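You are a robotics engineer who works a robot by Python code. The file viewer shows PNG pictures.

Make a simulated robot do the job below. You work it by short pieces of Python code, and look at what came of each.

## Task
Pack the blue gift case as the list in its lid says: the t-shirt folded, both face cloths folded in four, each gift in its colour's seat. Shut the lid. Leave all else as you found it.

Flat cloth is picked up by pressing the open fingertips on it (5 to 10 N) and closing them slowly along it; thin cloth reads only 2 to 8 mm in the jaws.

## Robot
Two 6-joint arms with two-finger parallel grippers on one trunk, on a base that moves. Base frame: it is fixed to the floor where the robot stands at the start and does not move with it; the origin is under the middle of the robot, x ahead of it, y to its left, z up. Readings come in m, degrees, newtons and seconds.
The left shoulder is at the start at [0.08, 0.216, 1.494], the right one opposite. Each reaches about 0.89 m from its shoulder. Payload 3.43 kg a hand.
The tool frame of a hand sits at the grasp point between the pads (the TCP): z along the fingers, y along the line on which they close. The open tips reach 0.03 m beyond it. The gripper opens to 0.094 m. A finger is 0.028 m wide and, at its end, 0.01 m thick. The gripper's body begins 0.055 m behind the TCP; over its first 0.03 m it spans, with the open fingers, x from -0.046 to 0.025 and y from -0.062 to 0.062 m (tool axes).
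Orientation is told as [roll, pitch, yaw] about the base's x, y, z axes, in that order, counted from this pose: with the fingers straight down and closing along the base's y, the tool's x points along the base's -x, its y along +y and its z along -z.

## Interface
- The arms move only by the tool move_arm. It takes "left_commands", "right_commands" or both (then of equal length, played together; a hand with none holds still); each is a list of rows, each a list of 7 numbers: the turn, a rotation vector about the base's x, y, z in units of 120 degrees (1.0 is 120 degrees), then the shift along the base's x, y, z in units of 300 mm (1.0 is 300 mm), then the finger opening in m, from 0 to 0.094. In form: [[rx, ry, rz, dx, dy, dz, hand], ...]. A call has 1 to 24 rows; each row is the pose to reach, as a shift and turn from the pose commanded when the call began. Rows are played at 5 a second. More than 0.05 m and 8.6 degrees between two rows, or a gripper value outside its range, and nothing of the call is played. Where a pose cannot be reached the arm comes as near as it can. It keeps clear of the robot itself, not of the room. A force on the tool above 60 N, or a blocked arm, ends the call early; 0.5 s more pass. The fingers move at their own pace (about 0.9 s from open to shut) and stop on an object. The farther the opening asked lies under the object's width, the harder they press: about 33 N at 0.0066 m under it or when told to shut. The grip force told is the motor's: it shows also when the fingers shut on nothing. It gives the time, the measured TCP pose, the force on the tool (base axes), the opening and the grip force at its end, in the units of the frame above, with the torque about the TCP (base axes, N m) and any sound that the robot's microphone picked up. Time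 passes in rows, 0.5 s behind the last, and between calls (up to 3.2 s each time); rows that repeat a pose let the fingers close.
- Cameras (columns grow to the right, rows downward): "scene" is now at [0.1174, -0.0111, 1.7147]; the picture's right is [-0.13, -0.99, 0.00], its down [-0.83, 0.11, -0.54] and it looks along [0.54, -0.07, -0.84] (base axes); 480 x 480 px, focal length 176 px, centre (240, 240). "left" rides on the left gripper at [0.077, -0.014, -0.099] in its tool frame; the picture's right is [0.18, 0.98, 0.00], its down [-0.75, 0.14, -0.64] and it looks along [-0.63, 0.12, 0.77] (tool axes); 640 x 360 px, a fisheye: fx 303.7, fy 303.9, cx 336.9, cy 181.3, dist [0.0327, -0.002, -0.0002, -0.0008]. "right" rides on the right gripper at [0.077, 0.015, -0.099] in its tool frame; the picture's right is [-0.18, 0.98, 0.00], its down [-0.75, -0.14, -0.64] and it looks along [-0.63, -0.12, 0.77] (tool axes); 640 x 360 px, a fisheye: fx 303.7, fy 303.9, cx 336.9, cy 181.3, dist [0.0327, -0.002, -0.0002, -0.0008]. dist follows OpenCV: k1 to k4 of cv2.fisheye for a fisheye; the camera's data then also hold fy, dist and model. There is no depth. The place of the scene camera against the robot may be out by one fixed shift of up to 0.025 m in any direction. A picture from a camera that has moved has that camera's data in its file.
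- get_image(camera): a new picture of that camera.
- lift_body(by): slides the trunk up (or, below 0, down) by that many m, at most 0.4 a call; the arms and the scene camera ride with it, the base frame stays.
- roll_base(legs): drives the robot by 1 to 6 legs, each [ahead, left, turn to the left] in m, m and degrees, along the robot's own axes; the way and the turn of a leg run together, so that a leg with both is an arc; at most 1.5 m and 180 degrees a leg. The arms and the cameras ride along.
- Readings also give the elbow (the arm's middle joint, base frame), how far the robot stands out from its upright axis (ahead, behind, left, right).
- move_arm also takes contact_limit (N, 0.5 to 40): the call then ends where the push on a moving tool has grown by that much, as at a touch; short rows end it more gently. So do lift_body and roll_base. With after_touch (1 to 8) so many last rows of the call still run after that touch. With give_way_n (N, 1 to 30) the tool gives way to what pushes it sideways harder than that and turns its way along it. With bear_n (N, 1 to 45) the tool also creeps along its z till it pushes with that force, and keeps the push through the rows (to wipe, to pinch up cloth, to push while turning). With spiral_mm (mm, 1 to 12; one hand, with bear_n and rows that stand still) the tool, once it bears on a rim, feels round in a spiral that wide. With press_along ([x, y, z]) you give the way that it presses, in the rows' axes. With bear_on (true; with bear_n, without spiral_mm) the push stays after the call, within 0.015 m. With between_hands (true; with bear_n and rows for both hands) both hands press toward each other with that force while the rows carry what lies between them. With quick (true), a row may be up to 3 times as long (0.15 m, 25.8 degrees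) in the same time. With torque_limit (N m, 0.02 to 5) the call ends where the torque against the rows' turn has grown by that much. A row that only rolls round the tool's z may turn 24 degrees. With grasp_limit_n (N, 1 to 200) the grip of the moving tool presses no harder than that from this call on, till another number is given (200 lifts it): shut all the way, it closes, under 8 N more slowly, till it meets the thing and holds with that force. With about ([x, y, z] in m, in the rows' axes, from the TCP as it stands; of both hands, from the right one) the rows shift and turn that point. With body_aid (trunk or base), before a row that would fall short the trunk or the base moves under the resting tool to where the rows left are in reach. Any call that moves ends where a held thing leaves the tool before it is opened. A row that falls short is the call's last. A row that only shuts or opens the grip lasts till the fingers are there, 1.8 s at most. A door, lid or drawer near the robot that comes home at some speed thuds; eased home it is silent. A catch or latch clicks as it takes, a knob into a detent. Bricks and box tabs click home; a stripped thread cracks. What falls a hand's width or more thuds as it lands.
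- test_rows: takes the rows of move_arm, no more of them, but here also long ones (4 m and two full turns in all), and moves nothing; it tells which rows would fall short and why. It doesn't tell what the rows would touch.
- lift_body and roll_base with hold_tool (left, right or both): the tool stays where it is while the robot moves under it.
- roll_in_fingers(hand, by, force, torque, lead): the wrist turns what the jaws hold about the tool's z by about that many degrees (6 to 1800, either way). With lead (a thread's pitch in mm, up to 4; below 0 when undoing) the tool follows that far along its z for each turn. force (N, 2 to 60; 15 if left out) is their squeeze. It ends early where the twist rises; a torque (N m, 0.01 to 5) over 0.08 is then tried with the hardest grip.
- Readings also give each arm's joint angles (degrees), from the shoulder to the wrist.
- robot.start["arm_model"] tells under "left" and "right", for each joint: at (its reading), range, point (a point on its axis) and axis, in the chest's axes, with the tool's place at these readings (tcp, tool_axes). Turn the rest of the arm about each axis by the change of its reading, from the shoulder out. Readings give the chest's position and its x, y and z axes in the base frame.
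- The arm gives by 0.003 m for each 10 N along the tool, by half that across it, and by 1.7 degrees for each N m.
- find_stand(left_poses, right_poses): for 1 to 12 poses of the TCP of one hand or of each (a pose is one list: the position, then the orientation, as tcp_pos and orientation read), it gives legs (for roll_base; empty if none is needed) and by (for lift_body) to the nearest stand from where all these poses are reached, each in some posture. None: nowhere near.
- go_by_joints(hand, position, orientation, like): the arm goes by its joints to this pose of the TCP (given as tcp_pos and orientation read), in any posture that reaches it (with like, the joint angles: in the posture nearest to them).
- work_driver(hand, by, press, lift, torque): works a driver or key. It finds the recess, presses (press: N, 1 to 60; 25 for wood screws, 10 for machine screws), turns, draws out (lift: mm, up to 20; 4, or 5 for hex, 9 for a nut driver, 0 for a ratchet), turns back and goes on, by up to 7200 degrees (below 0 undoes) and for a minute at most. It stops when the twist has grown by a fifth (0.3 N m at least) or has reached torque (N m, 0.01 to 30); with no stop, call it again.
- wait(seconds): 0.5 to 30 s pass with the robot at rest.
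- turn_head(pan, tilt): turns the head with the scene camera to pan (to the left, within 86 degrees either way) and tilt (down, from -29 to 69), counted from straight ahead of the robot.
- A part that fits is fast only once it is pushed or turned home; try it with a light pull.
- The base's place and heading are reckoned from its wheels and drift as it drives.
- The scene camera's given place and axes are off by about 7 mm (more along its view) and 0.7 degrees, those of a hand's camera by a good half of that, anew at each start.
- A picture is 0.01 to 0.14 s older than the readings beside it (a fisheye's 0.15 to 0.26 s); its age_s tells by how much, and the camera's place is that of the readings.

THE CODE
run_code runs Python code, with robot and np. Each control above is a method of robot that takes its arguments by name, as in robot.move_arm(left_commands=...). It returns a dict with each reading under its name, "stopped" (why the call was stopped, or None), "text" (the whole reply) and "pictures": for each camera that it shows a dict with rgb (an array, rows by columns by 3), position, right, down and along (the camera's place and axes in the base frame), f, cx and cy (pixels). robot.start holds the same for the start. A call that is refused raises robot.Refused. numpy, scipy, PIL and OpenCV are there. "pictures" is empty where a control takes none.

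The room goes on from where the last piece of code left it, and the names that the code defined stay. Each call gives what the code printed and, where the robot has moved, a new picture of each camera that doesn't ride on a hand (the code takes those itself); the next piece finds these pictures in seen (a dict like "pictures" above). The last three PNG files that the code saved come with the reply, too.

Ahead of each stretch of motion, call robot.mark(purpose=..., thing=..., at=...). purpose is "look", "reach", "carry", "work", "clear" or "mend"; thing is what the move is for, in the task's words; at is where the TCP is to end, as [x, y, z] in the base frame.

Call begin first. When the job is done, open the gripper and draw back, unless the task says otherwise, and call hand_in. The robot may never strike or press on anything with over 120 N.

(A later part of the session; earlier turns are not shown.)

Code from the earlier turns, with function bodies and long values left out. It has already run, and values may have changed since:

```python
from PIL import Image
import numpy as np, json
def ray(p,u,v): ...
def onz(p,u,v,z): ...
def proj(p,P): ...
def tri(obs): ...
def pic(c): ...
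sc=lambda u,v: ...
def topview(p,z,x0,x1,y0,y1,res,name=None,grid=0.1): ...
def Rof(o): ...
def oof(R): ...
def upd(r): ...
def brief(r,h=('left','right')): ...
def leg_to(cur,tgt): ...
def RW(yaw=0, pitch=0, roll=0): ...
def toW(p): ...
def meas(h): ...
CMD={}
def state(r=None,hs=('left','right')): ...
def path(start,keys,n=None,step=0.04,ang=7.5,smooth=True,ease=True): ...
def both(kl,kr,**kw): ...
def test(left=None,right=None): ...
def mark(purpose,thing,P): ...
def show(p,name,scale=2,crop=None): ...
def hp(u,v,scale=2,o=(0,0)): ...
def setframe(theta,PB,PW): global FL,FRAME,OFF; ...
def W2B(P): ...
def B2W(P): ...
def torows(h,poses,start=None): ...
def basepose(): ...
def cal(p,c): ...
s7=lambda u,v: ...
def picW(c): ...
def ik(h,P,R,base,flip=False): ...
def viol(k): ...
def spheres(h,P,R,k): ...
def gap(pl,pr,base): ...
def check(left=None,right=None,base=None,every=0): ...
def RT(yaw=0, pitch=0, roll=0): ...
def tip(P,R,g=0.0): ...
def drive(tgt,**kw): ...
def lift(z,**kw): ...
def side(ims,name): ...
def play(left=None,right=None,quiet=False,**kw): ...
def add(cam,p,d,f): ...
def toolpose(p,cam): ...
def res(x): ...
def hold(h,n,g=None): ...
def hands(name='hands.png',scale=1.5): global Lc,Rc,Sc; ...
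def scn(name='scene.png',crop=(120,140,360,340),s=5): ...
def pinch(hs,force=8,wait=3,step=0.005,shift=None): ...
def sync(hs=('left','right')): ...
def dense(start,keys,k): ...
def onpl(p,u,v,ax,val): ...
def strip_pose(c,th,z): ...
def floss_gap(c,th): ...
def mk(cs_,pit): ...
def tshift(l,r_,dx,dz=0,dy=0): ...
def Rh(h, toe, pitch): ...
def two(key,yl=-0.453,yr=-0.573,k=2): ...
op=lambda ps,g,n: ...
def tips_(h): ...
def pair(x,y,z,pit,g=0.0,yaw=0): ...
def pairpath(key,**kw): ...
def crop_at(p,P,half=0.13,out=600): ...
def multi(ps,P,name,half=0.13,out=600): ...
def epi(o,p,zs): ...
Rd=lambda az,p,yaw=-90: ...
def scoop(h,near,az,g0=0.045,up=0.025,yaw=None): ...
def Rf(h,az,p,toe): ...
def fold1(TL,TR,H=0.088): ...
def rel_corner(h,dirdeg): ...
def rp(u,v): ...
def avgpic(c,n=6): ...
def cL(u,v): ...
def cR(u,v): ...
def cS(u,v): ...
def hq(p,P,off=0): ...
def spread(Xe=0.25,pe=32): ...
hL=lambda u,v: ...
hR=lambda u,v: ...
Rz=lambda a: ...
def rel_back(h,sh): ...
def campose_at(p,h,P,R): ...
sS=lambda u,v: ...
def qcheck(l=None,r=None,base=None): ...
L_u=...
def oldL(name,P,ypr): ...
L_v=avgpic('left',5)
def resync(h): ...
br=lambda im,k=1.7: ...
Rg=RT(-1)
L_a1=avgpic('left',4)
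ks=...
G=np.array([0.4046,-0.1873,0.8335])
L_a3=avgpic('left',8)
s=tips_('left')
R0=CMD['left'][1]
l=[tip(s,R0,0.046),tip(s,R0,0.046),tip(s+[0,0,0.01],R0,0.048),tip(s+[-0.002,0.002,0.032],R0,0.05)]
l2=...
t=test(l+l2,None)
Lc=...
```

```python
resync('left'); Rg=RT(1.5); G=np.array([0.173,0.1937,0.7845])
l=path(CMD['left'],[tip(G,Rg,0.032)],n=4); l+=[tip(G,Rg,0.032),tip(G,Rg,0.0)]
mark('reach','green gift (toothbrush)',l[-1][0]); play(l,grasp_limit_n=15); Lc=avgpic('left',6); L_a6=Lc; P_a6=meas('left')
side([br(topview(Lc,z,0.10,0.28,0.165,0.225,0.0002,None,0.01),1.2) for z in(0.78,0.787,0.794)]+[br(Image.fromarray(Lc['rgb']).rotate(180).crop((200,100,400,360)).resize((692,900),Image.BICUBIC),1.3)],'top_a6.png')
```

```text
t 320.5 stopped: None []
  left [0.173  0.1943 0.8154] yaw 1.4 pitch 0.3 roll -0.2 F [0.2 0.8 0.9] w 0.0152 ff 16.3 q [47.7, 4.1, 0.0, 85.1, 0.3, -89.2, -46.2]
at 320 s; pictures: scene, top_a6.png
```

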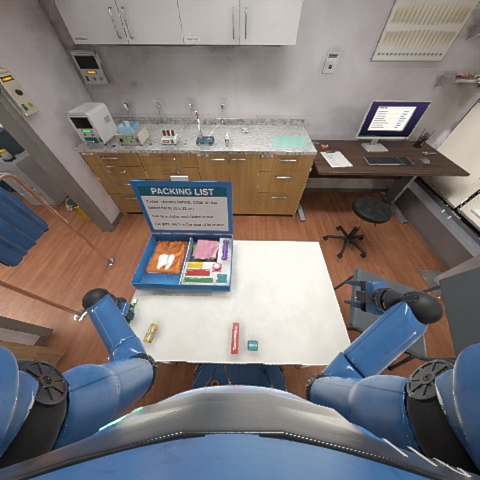

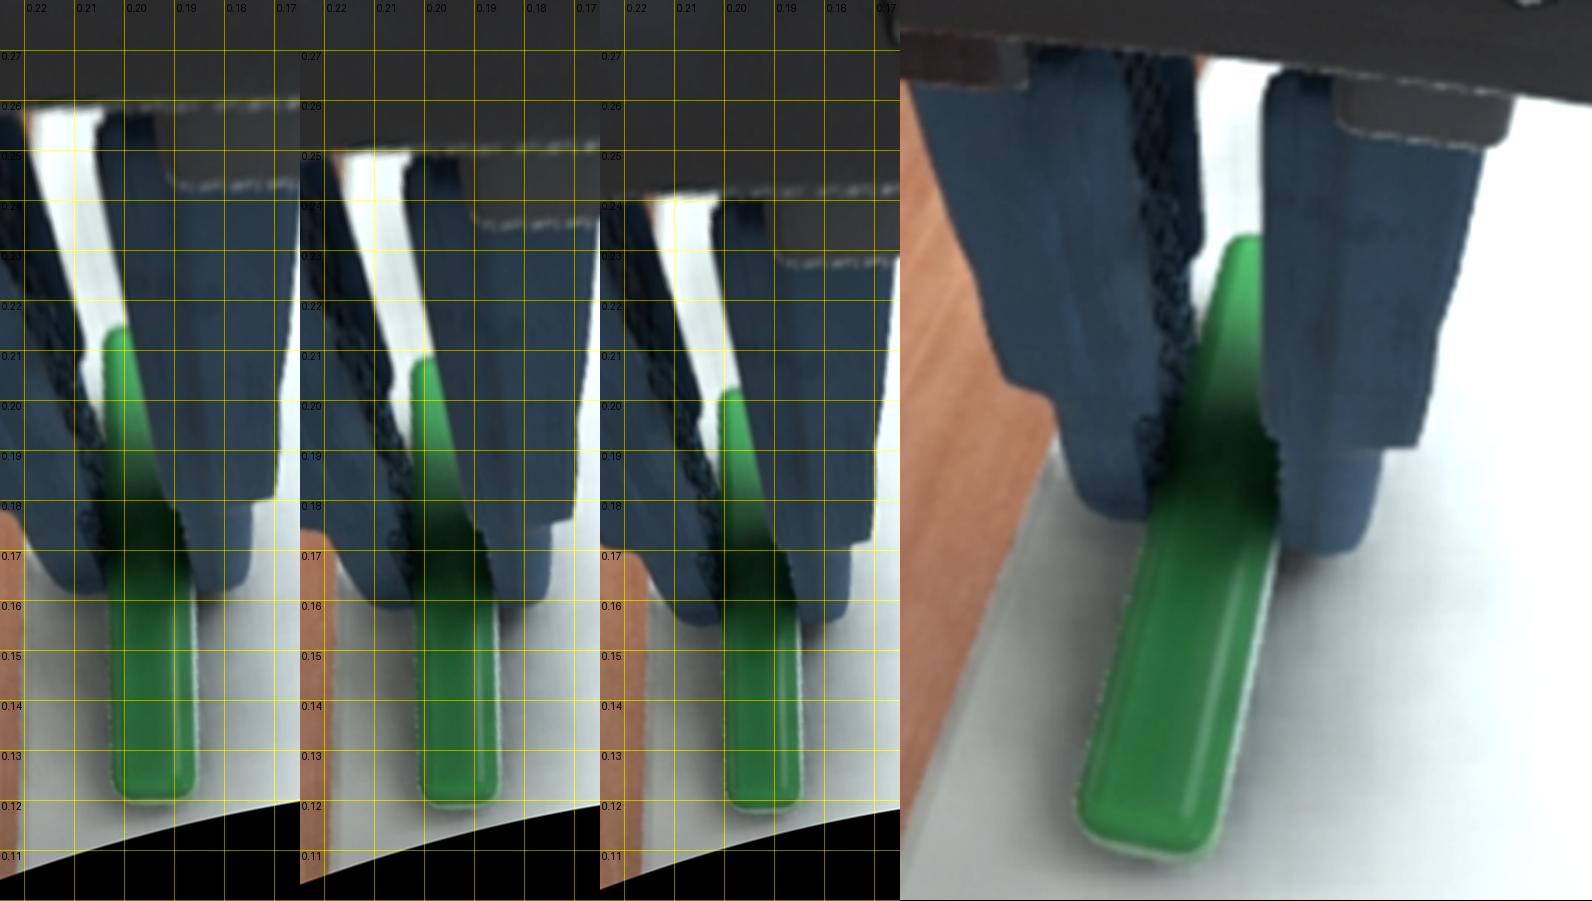

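```python
resync('left'); s=tips_('left'); Rg=RT(-91.1)
ks=[tip(s+[0,-0.002,0.035],RT(-2)),tip((0.19,0.165,0.872),RT(-15,1)),tip((0.25,0.07,0.895),RT(-50,2)),tip((0.315,-0.045,0.885),RT(-83,1)),tip((0.3355,-0.088,0.862),RT(-91)),tip((0.3355,-0.0902,0.843),Rg)]
l=path(CMD['left'],ks,step=0.033)
print(len(l),check(l,None)); t=test(l,None); print(t)
if 'every row is in reach' in t:
    mark('carry','green gift (toothbrush)',(0.3355,-0.0902,0.862)); play(l); hands('hands_a7.png'); Lc=avgpic('left',8); L_a7=Lc
    zt=meas('left')[0][2]-0.03
    ims=[br(topview(Lc,z,0.30,0.37,-0.19,-0.02,0.00011,None,0.01),1.5) for z in(0.830,zt+0.001)]
    o=Image.new('RGB',(ims[0].width,2*ims[0].height)); o.paste(ims[0],(0,0)); o.paste(ims[1],(0,ims[0].height)); o.save('top_a7.png')
```

```text
worst violation L -5.4 R -5.8, gap 0.312
15 [np.float64(-5.370815955077575), np.float64(-5.763563465215839), np.float64(0.3122282744211223)]
every row is in reach
t 323.9 stopped: None []
  left [ 0.3359 -0.0904  0.8722] yaw -91.0 pitch 0.2 roll 0.2 F [ 0.5 -0.5  0.2] w 0.0152 ff 16.0 q [-0.5, 10.1, 0.0, 87.9, 0.1, -97.8, -90.4]
at 324 s; pictures: scene, hands_a7.png, top_a7.png
```

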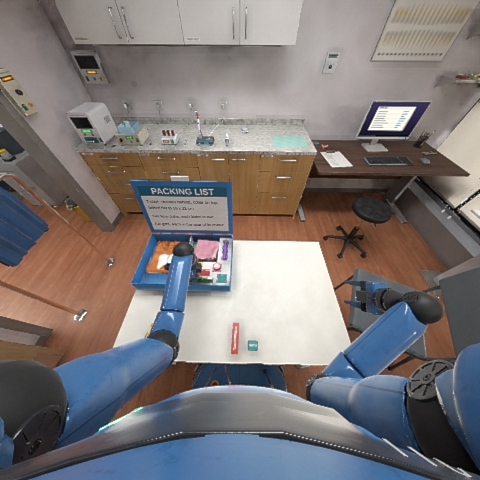

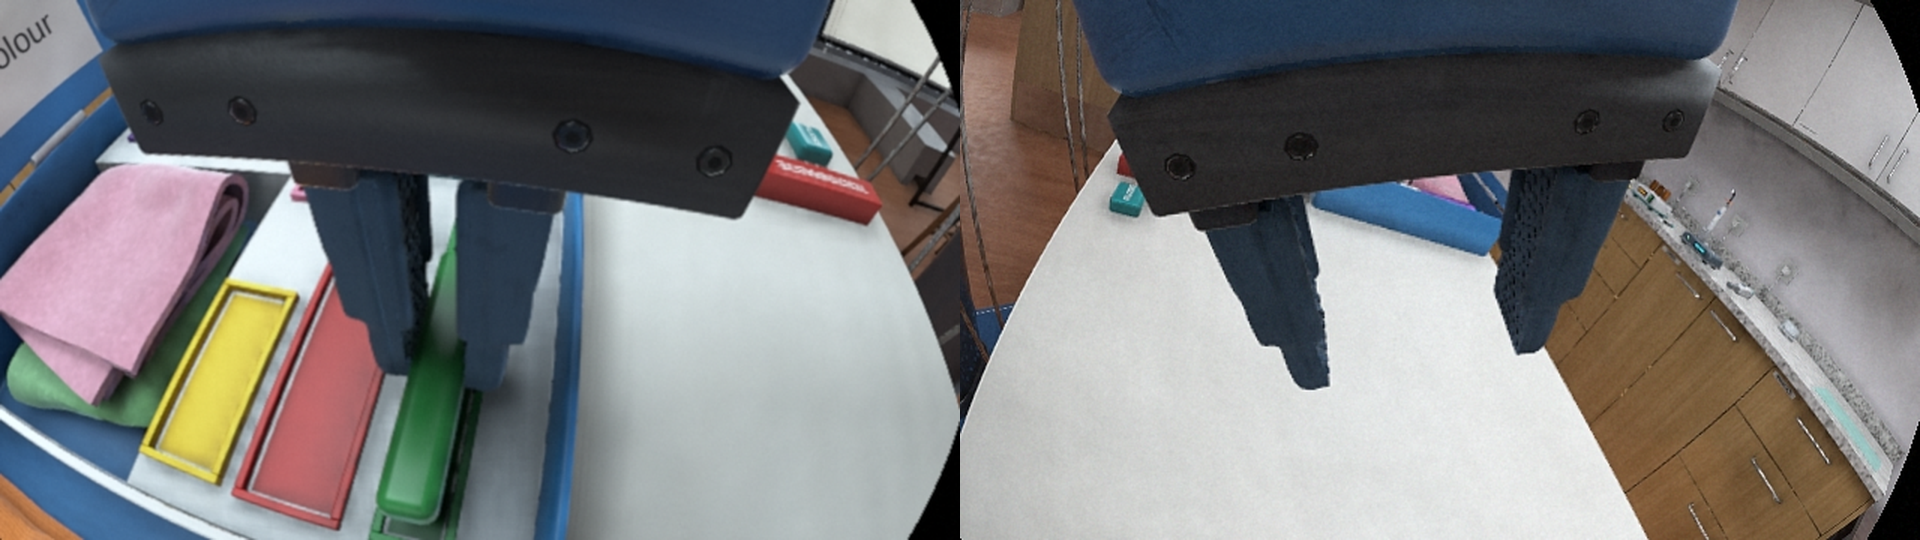

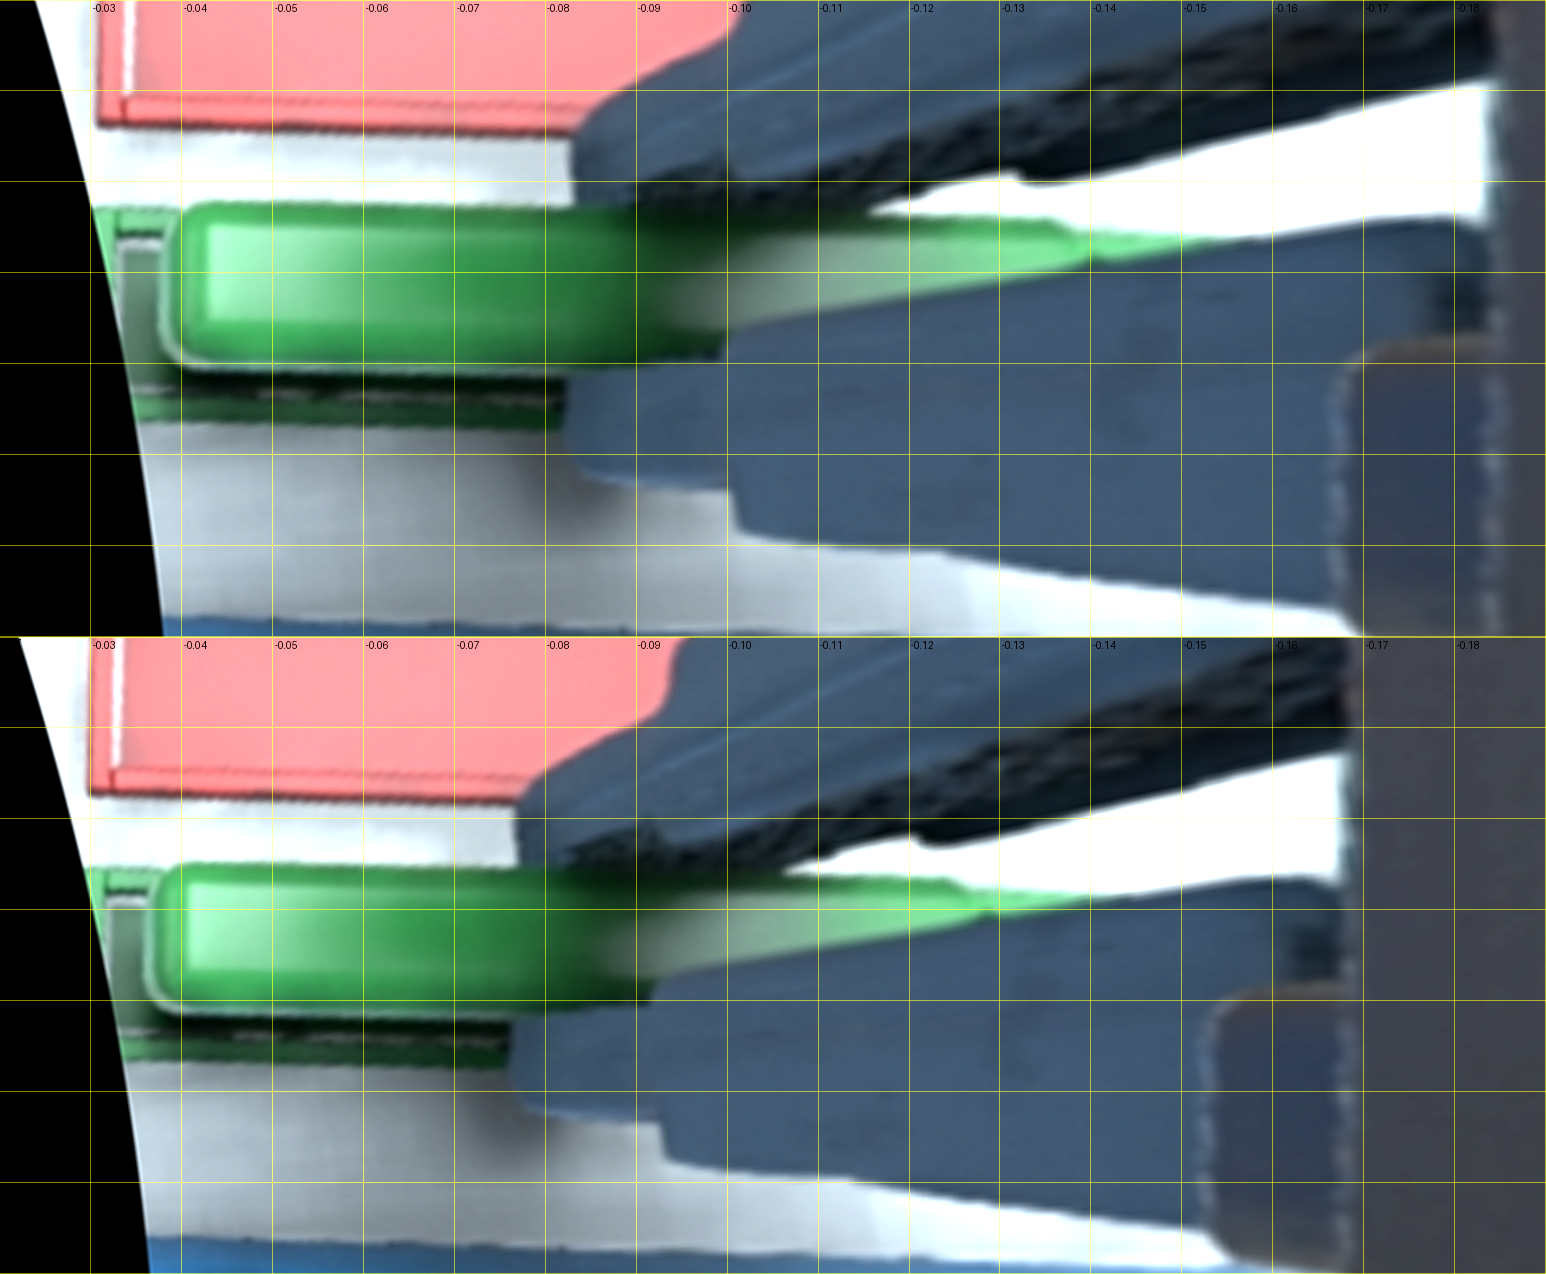

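```python
resync('left'); G=np.array([0.3345,-0.0890,0.8318])
l=[tip(G+[0,0,0.008],Rg,0),tip(G+[0,0,0.004],Rg,0),tip(G,Rg,0)]
mark('carry','green gift (toothbrush)',l[-1][0]); play(l,contact_limit=7); Lc=avgpic('left',8); L_a8=Lc
side([br(topview(Lc,0.830,0.30,0.37,-0.12,-0.02,0.0001,None,0.01),1.5),br(Image.fromarray(Lc['rgb']).rotate(180).crop((220,130,400,360)).resize((548,700),Image.BICUBIC),1.3)],'top_a8.png')
```

```text
t 324.8 stopped: None []
  left [ 0.3346 -0.0893  0.8628] yaw -91.0 pitch -0.1 roll 0.2 F [ 0.3 -0.2  3.1] w 0.0152 ff 16.2 q [-0.5, 9.8, 0.0, 86.5, -0.1, -96.1, -90.5]
at 325 s; pictures: scene, top_a8.png
```

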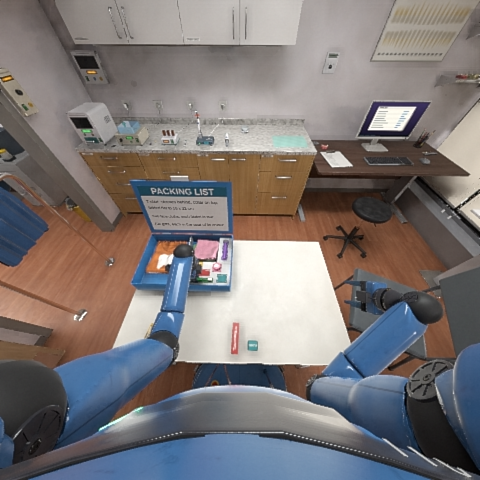

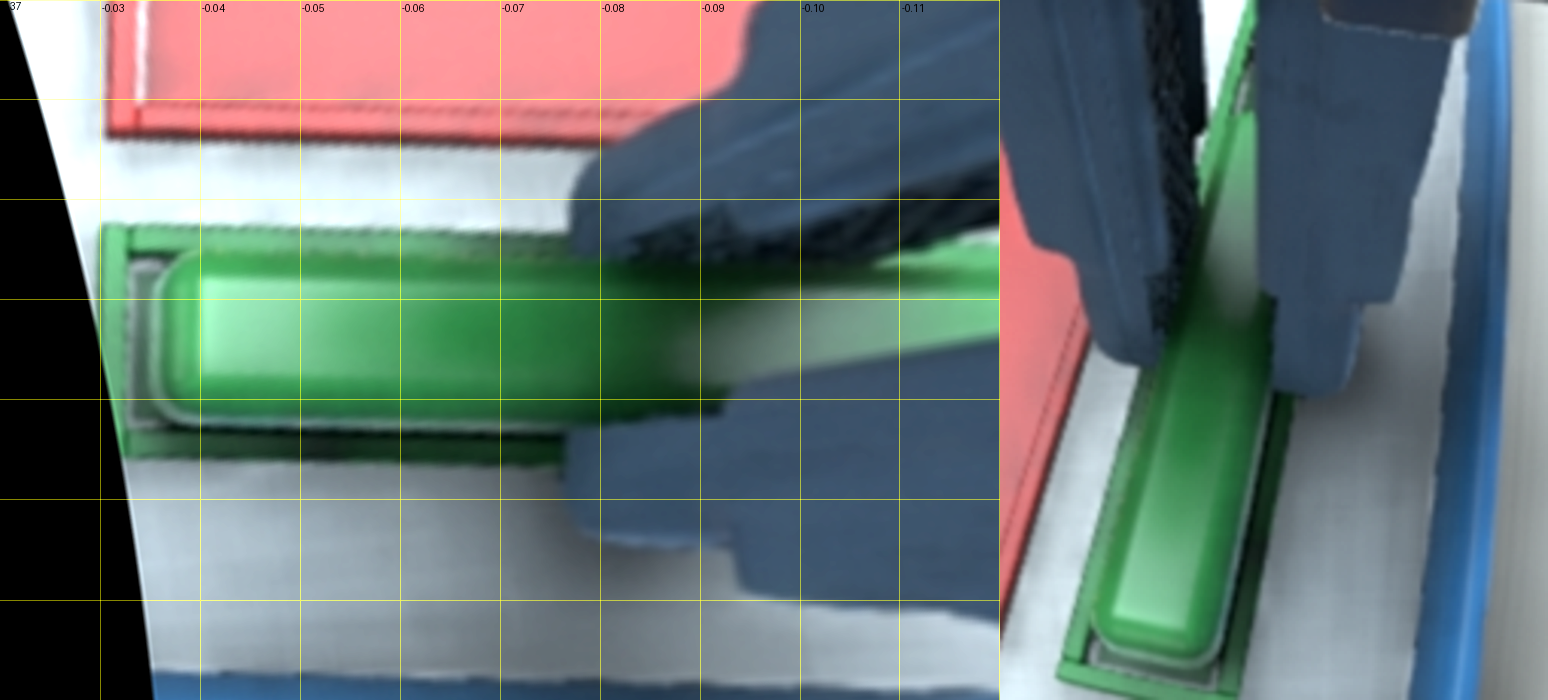

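```python
side([br(topview(p,z,0.06,0.16,0.04,0.12,0.00017,None,0.01),1.2) for p in(L_u,L_v) for z in(0.78,0.804)],'top_timer.png')
side([br(Image.fromarray(p['rgb']).rotate(180).crop((25,150,175,275)).resize((900,750),Image.BICUBIC),1.3) for p in(L_u,L_v)],'zoom_timer.png')
```

```text
at 325 s; pictures: top_timer.png, zoom_timer.png
```

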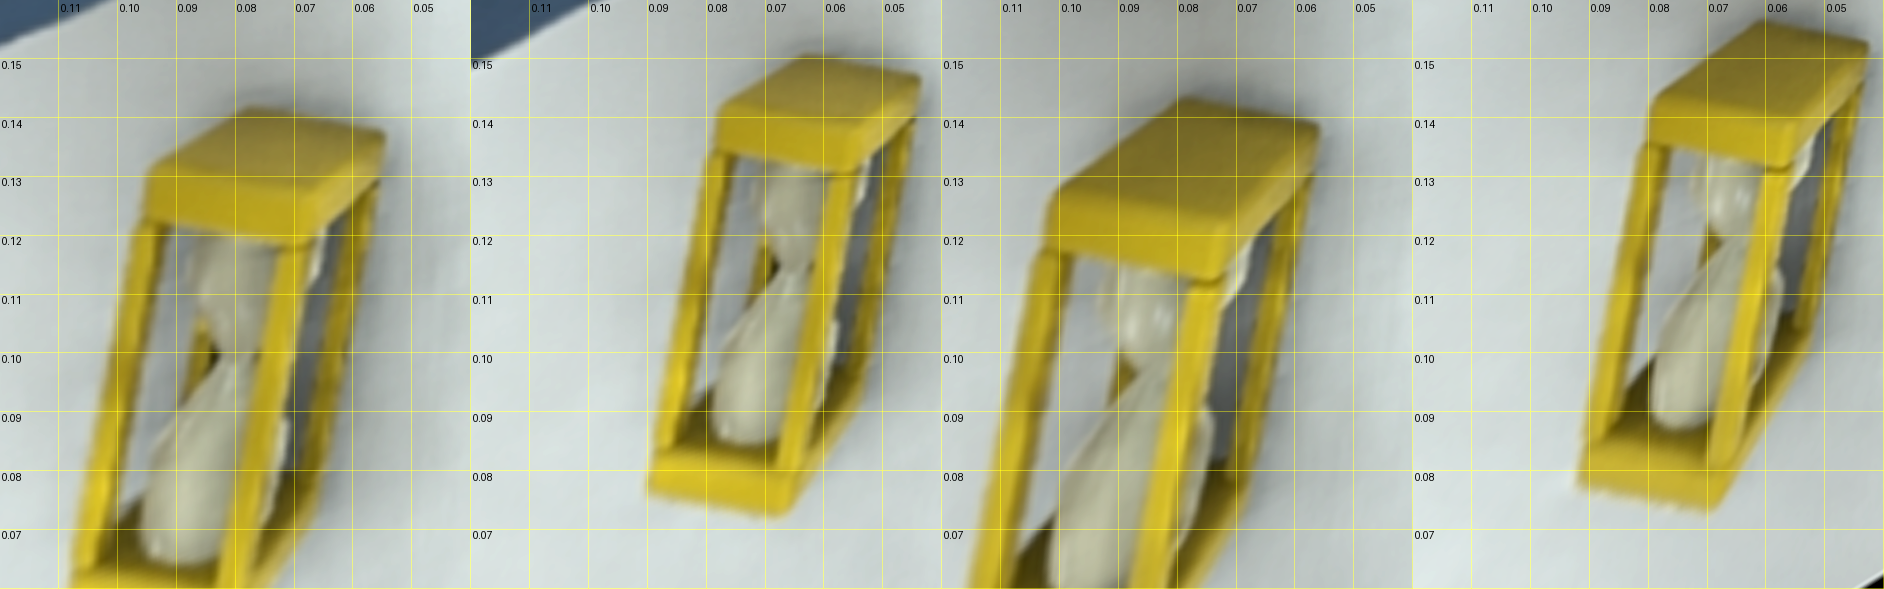

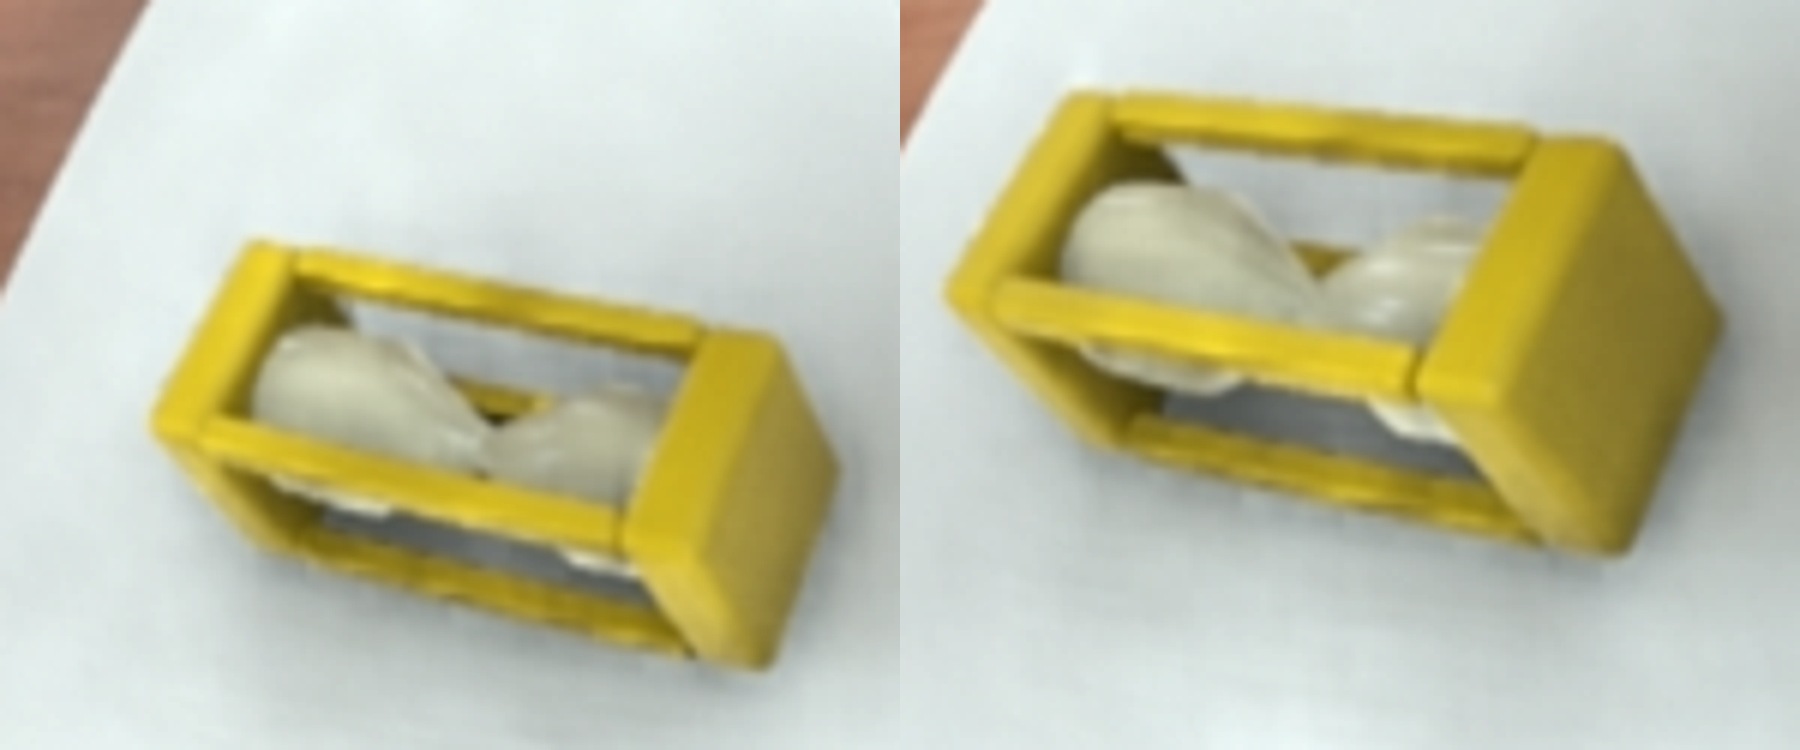

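```python
resync('left'); s=tips_('left')+[0,0.0008,-0.0008]; R0=CMD['left'][1]
l=[tip(s,R0,0.022),tip(s,R0,0.022),tip(s+[0,0,0.01],R0,0.022),tip(s+[0,0,0.024],R0,0.024),tip(s+[0,0.002,0.042],R0,0.04)]
l2=path(l[-1],[tip((0.28,-0.045,0.895),RT(-72,1),0.05),tip((0.17,0.04,0.88),RT(-30,1),0.05),tip((0.112,0.071,0.85),RT(-12,0),0.048),tip((0.1075,0.0725,0.825),RT(-10.3,0),0.046)],step=0.04)
print(len(l2),check(l+l2,None)); t=test(l+l2,None); print(t)
if 'every row is in reach' in t:
    mark('clear','green gift (toothbrush)',l[-1][0]); play(l); L_a9=avgpic('left',3)
    mark('reach','yellow gift (sand timer)',(0.1075,0.0725,0.815)); play(l2); hands('hands_b1.png'); Lc=avgpic('left',6); L_b1=Lc
    side([br(topview(Lc,0.8045,0.06,0.16,0.04,0.11,0.00012,None,0.01),1.2),br(Image.fromarray(L_a9['rgb']).rotate(180).crop((200,100,440,360)).resize((769,833),Image.BICUBIC),1.3)],'top_b1.png')
```

```text
worst violation L -4.3 R -5.8, gap 0.271
12 [np.float64(-4.340443946656777), np.float64(-5.756482593014979), np.float64(0.27082668042991653)]
left hand would fall short: row 16, 17 (row 16: the arm would meet the robot's body; short by 0.012 m and 3.0 degrees; the last pose is in reach with the trunk moved by -0.1 m; with body_aid the robot looks for a place from which the rows are in reach)
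at 325 s; pictures: scene
```

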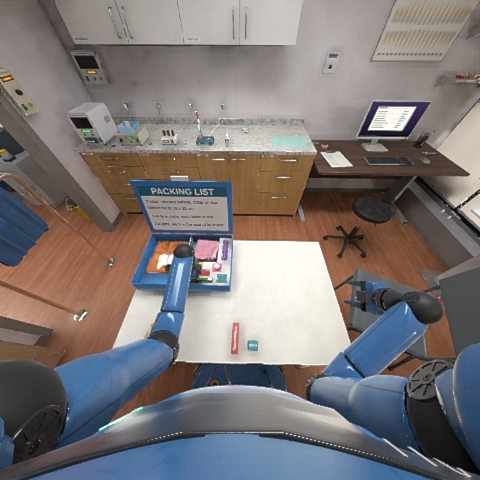

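```python
for p in(-5,-8,-11):
    l2=path(l[-1],[tip((0.28,-0.045,0.895),RW(-72,0),0.05),tip((0.17,0.04,0.875),RW(-30,p*0.4),0.05),tip((0.114,0.071,0.845),RW(-12,p*0.85),0.048),tip((0.1075,0.0725,0.822),RW(-10.3,p),0.046)],step=0.04)
    g=[tip((0.1075,0.0725,z),RW(-10.3,p),0.046) for z in(0.805,0.787)]
    print(p,qcheck(l+l2+g,None),test(l+l2+g,None))
```

```text
-5 [np.float64(-3.2440749033428062), np.float64(-5.756482593014979), np.float64(0.2810171559947114)] every row is in reach
-8 [np.float64(-3.0162692785808503), np.float64(-5.756482593014979), np.float64(0.2866713241957089)] every row is in reach
-11 [np.float64(-2.7865121212844173), np.float64(-5.756482593014979), np.float64(0.2919989698834506)] every row is in reach
at 325 s; pictures: scene
```

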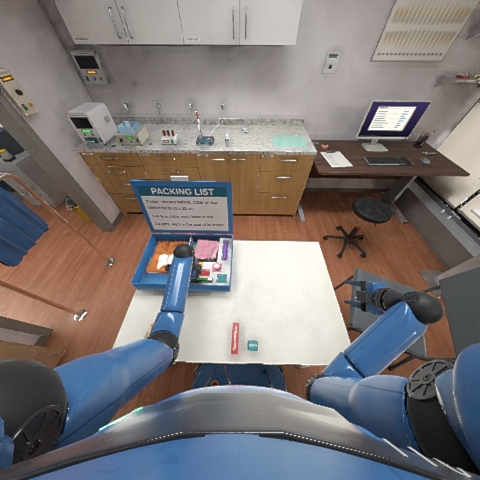

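```python
p=-7
l2=path(l[-1],[tip((0.28,-0.045,0.895),RW(-72,0),0.05),tip((0.17,0.04,0.875),RW(-30,p*0.4),0.05),tip((0.114,0.071,0.845),RW(-12,p*0.85),0.048),tip((0.1075,0.0725,0.822),RW(-10.3,p),0.046)],step=0.04)
mark('clear','green gift (toothbrush)',l[-1][0]); play(l); L_a9=avgpic('left',3)
mark('reach','yellow gift (sand timer)',(0.1075,0.0725,0.815)); play(l2); hands('hands_b1.png'); Lc=avgpic('left',6); L_b1=Lc
side([br(topview(Lc,0.8045,0.06,0.16,0.04,0.11,0.00012,None,0.01),1.2),br(Image.fromarray(L_a9['rgb']).rotate(180).crop((200,100,440,360)).resize((769,833),Image.BICUBIC),1.3)],'top_b1.png')
```

```text
t 326.3 stopped: None []
  left [ 0.3346 -0.0862  0.9036] yaw -90.9 pitch -0.5 roll 0.3 F [1.3 1.3 1.5] w 0.0402 ff 0.1 q [-0.2, 10.2, 0.0, 93.4, -0.5, -103.3, -90.7]
t 329.3 stopped: None []
  left [0.1103 0.0721 0.8508] yaw -10.3 pitch -6.9 roll -0.1 F [ 0.9  0.9 -0.8] w 0.0462 ff 0.1 q [35.2, -14.0, 0.0, 109.8, -4.9, -100.6, -46.2]
at 329 s; pictures: scene, hands_b1.png, top_b1.png
```

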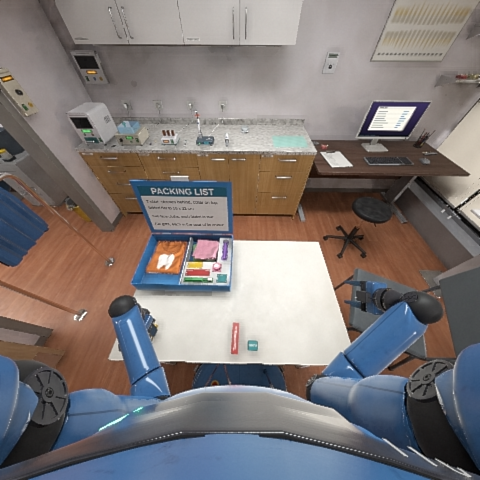

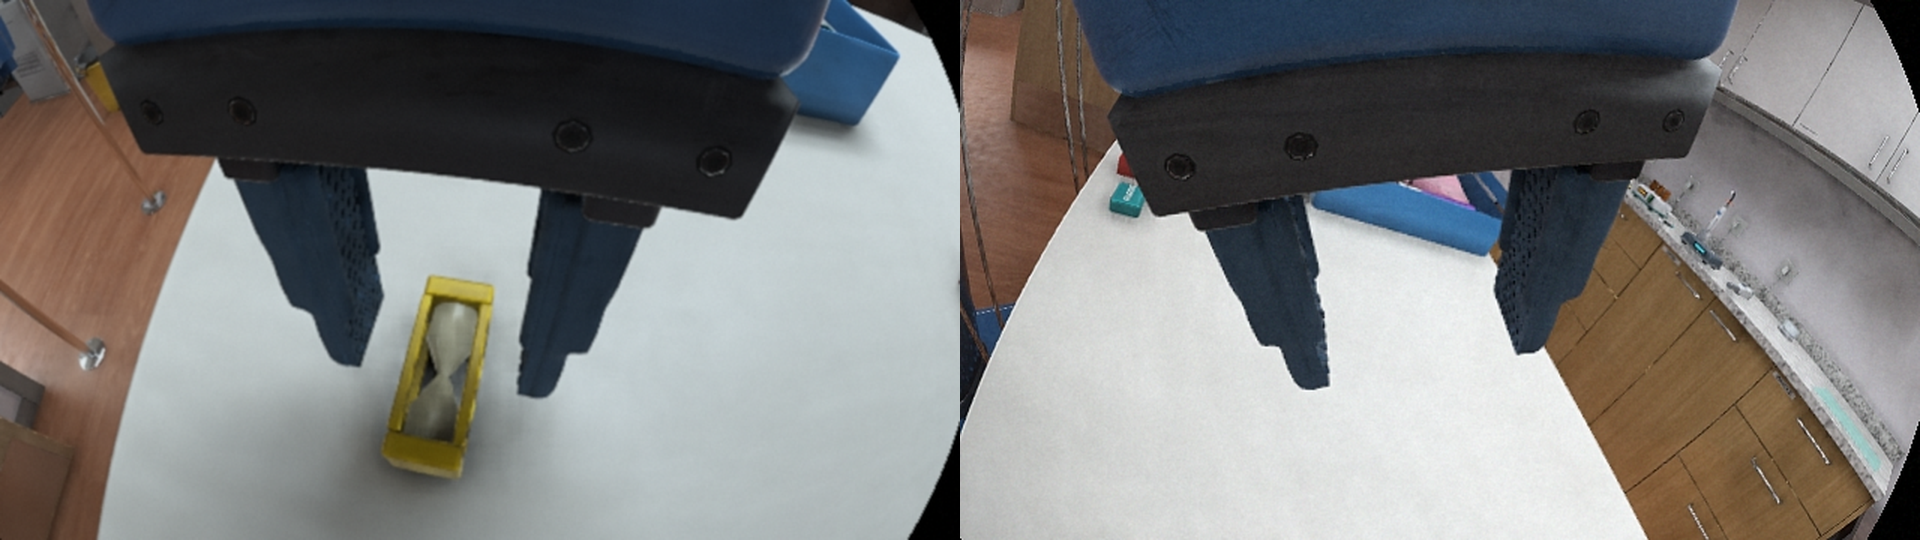

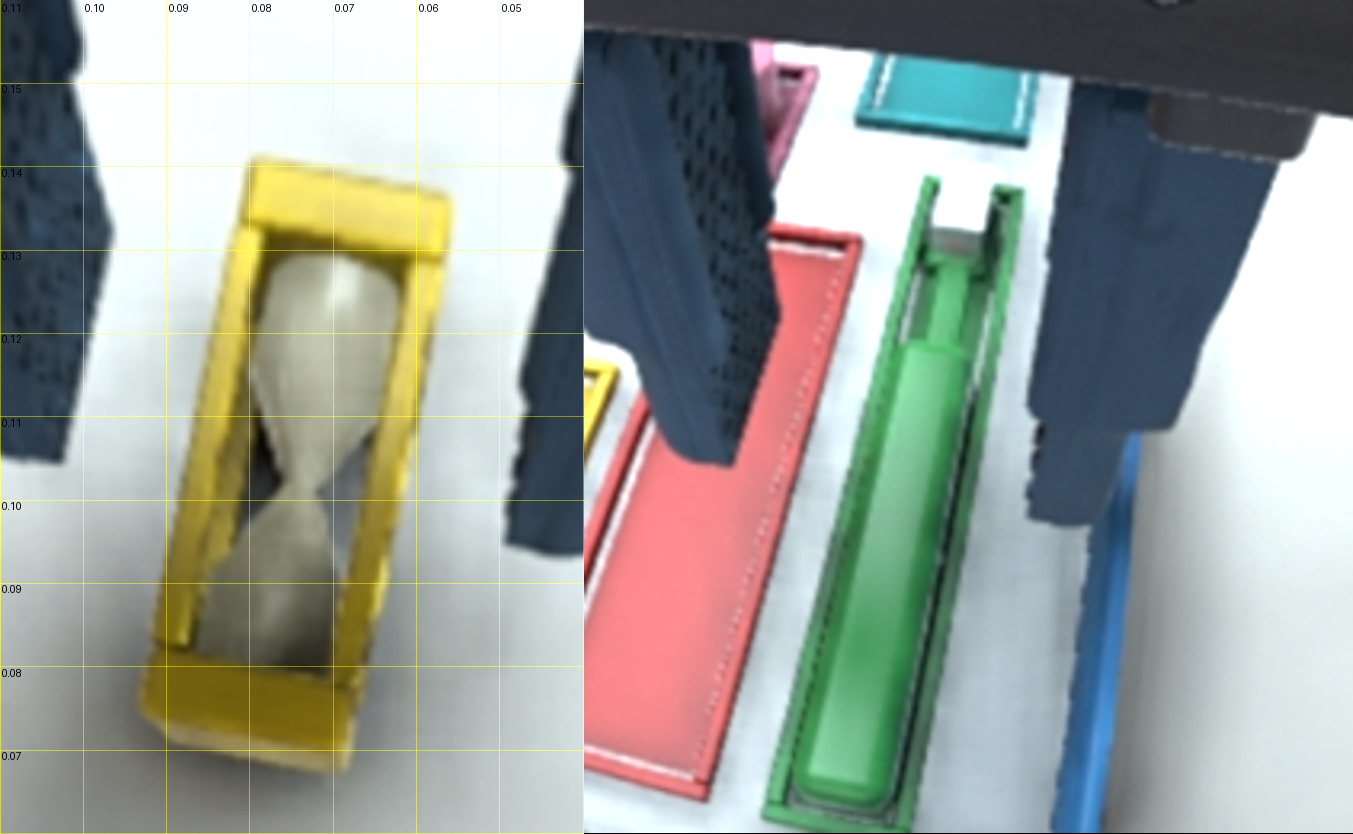

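```python
resync('left'); Rg=RW(-11.3,-7); G=np.array([0.106,0.0741,0.787])
l=path(CMD['left'],[tip(G,Rg,0.04)],n=3); l+=[tip(G,Rg,0.04),tip(G,Rg,0.0)]
Rs=RW(-91.1,-7)
ks=[tip(G+[0.004,0,0.035],RW(-13,-7)),tip((0.16,0.055,0.872),RW(-28,-4)),tip((0.28,-0.005,0.895),RW(-62,-3)),tip((0.385,-0.058,0.882),RW(-87,-6)),tip((0.4158,-0.0712,0.862),Rs),tip((0.4158,-0.0715,0.847),Rs)]
l2=path(l[-1],ks,step=0.036)
print(len(l2),check(l+l2,None)); t=test(l+l2,None); print(t)
if 'every row is in reach' in t:
    mark('reach','yellow gift (sand timer)',l[-1][0]); play(l,grasp_limit_n=12); L_b2=avgpic('left',4); z_b2=meas('left')[0][2]
    mark('carry','yellow gift (sand timer)',(0.4158,-0.075,0.863)); play(l2); hands('hands_b3.png'); Lc=avgpic('left',8); L_b3=Lc
    dz=meas('left')[0][2]-z_b2
    ims=[br(topview(Lc,z,0.385,0.45,-0.125,-0.02,0.00011,None,0.01),1.5) for z in(0.830,0.8045+dz)]; side(ims,'top_b3.png'); print(dz)
```

```text
worst violation L -2.5 R -5.8, gap 0.285
13 [np.float64(-2.5034425860333016), np.float64(-5.763563465215839), np.float64(0.28460703230672607)]
every row is in reach
t 331.9 stopped: None []
  left [0.1099 0.073  0.8174] yaw -11.2 pitch -7.5 roll -0.2 F [-0.8  1.3  1.2] w 0.0254 ff 9.3 q [35.1, -13.4, 0.0, 103.2, -5.2, -95.1, -46.5]
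t 335.0 stopped: None []
  left [ 0.4165 -0.0752  0.8772] yaw -90.9 pitch -7.4 roll -0.0 F [0.6 0.8 1.1] w 0.0254 ff 9.8 q [-1.8, 24.1, 0.0, 68.3, -7.5, -92.4, -89.4]
0.059799999999999964
at 335 s; pictures: scene, hands_b3.png, top_b3.png
```

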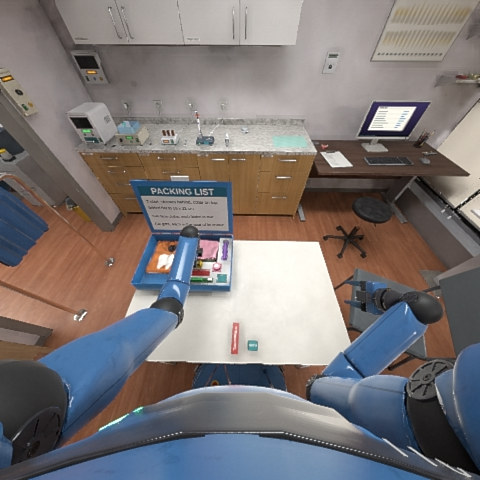

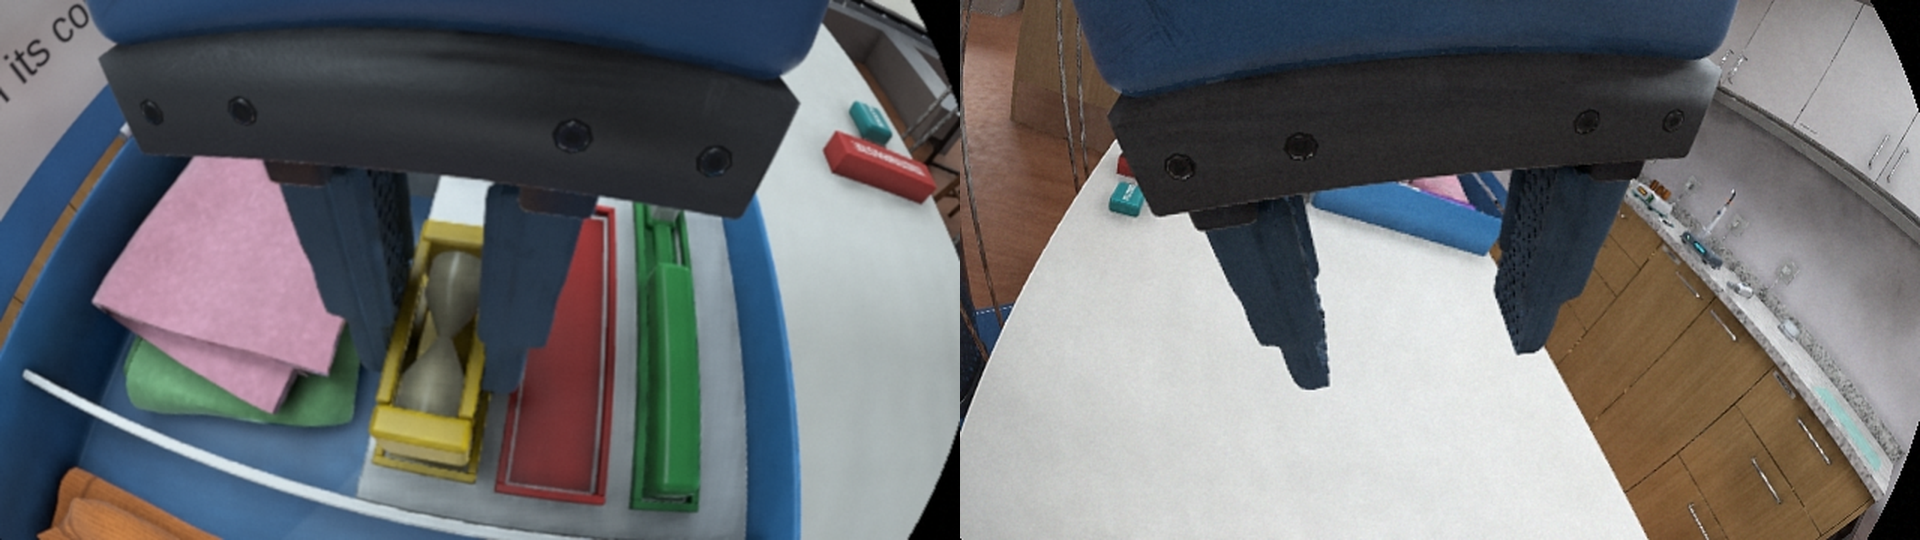

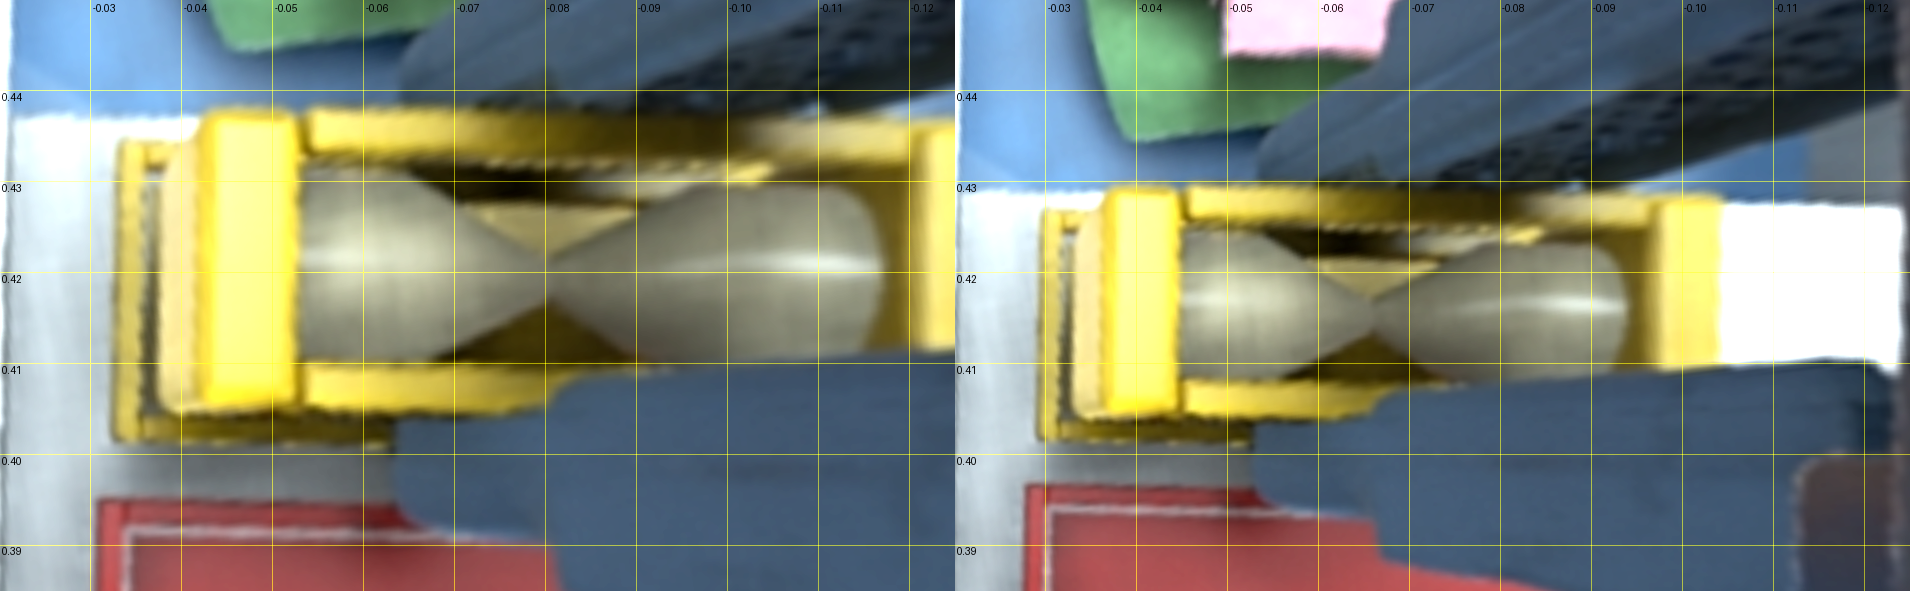

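```python
resync('left'); P0=CMD['left'][0].copy(); Rs=RW(-91.1,-7.3); T=P0+[0.001,-0.0008,0]; 
l=[(np.array([T[0],T[1],z]),Rs,0) for z in(0.871,0.867,0.8632)]
mark('carry','yellow gift (sand timer)',l[-1][0]); play(l,contact_limit=7); Lc=avgpic('left',8); L_b4=Lc
side([br(topview(Lc,0.830,0.385,0.45,-0.125,-0.02,0.00011,None,0.01),1.5),br(Image.fromarray(Lc['rgb']).rotate(180).crop((220,130,400,340)).resize((506,591),Image.BICUBIC),1.3)],'top_b4.png')
side([br(Image.fromarray(L_a7['rgb']).rotate(180).crop((0,100,180,300)).resize((900,1000),Image.BICUBIC),1.3),br(Image.fromarray(L_b3['rgb']).rotate(180).crop((55,100,245,300)).resize((950,1000),Image.BICUBIC),1.3)],'cloth_b4.png')
```

```text
t 336.0 stopped: None []
  left [ 0.4171 -0.0762  0.8641] yaw -91.4 pitch -7.4 roll 0.1 F [-1.  -0.4  1.7] w 0.0254 ff 9.9 q [-1.8, 24.5, 0.0, 65.2, -7.4, -89.7, -89.4]
at 336 s; pictures: scene, top_b4.png, cloth_b4.png
```

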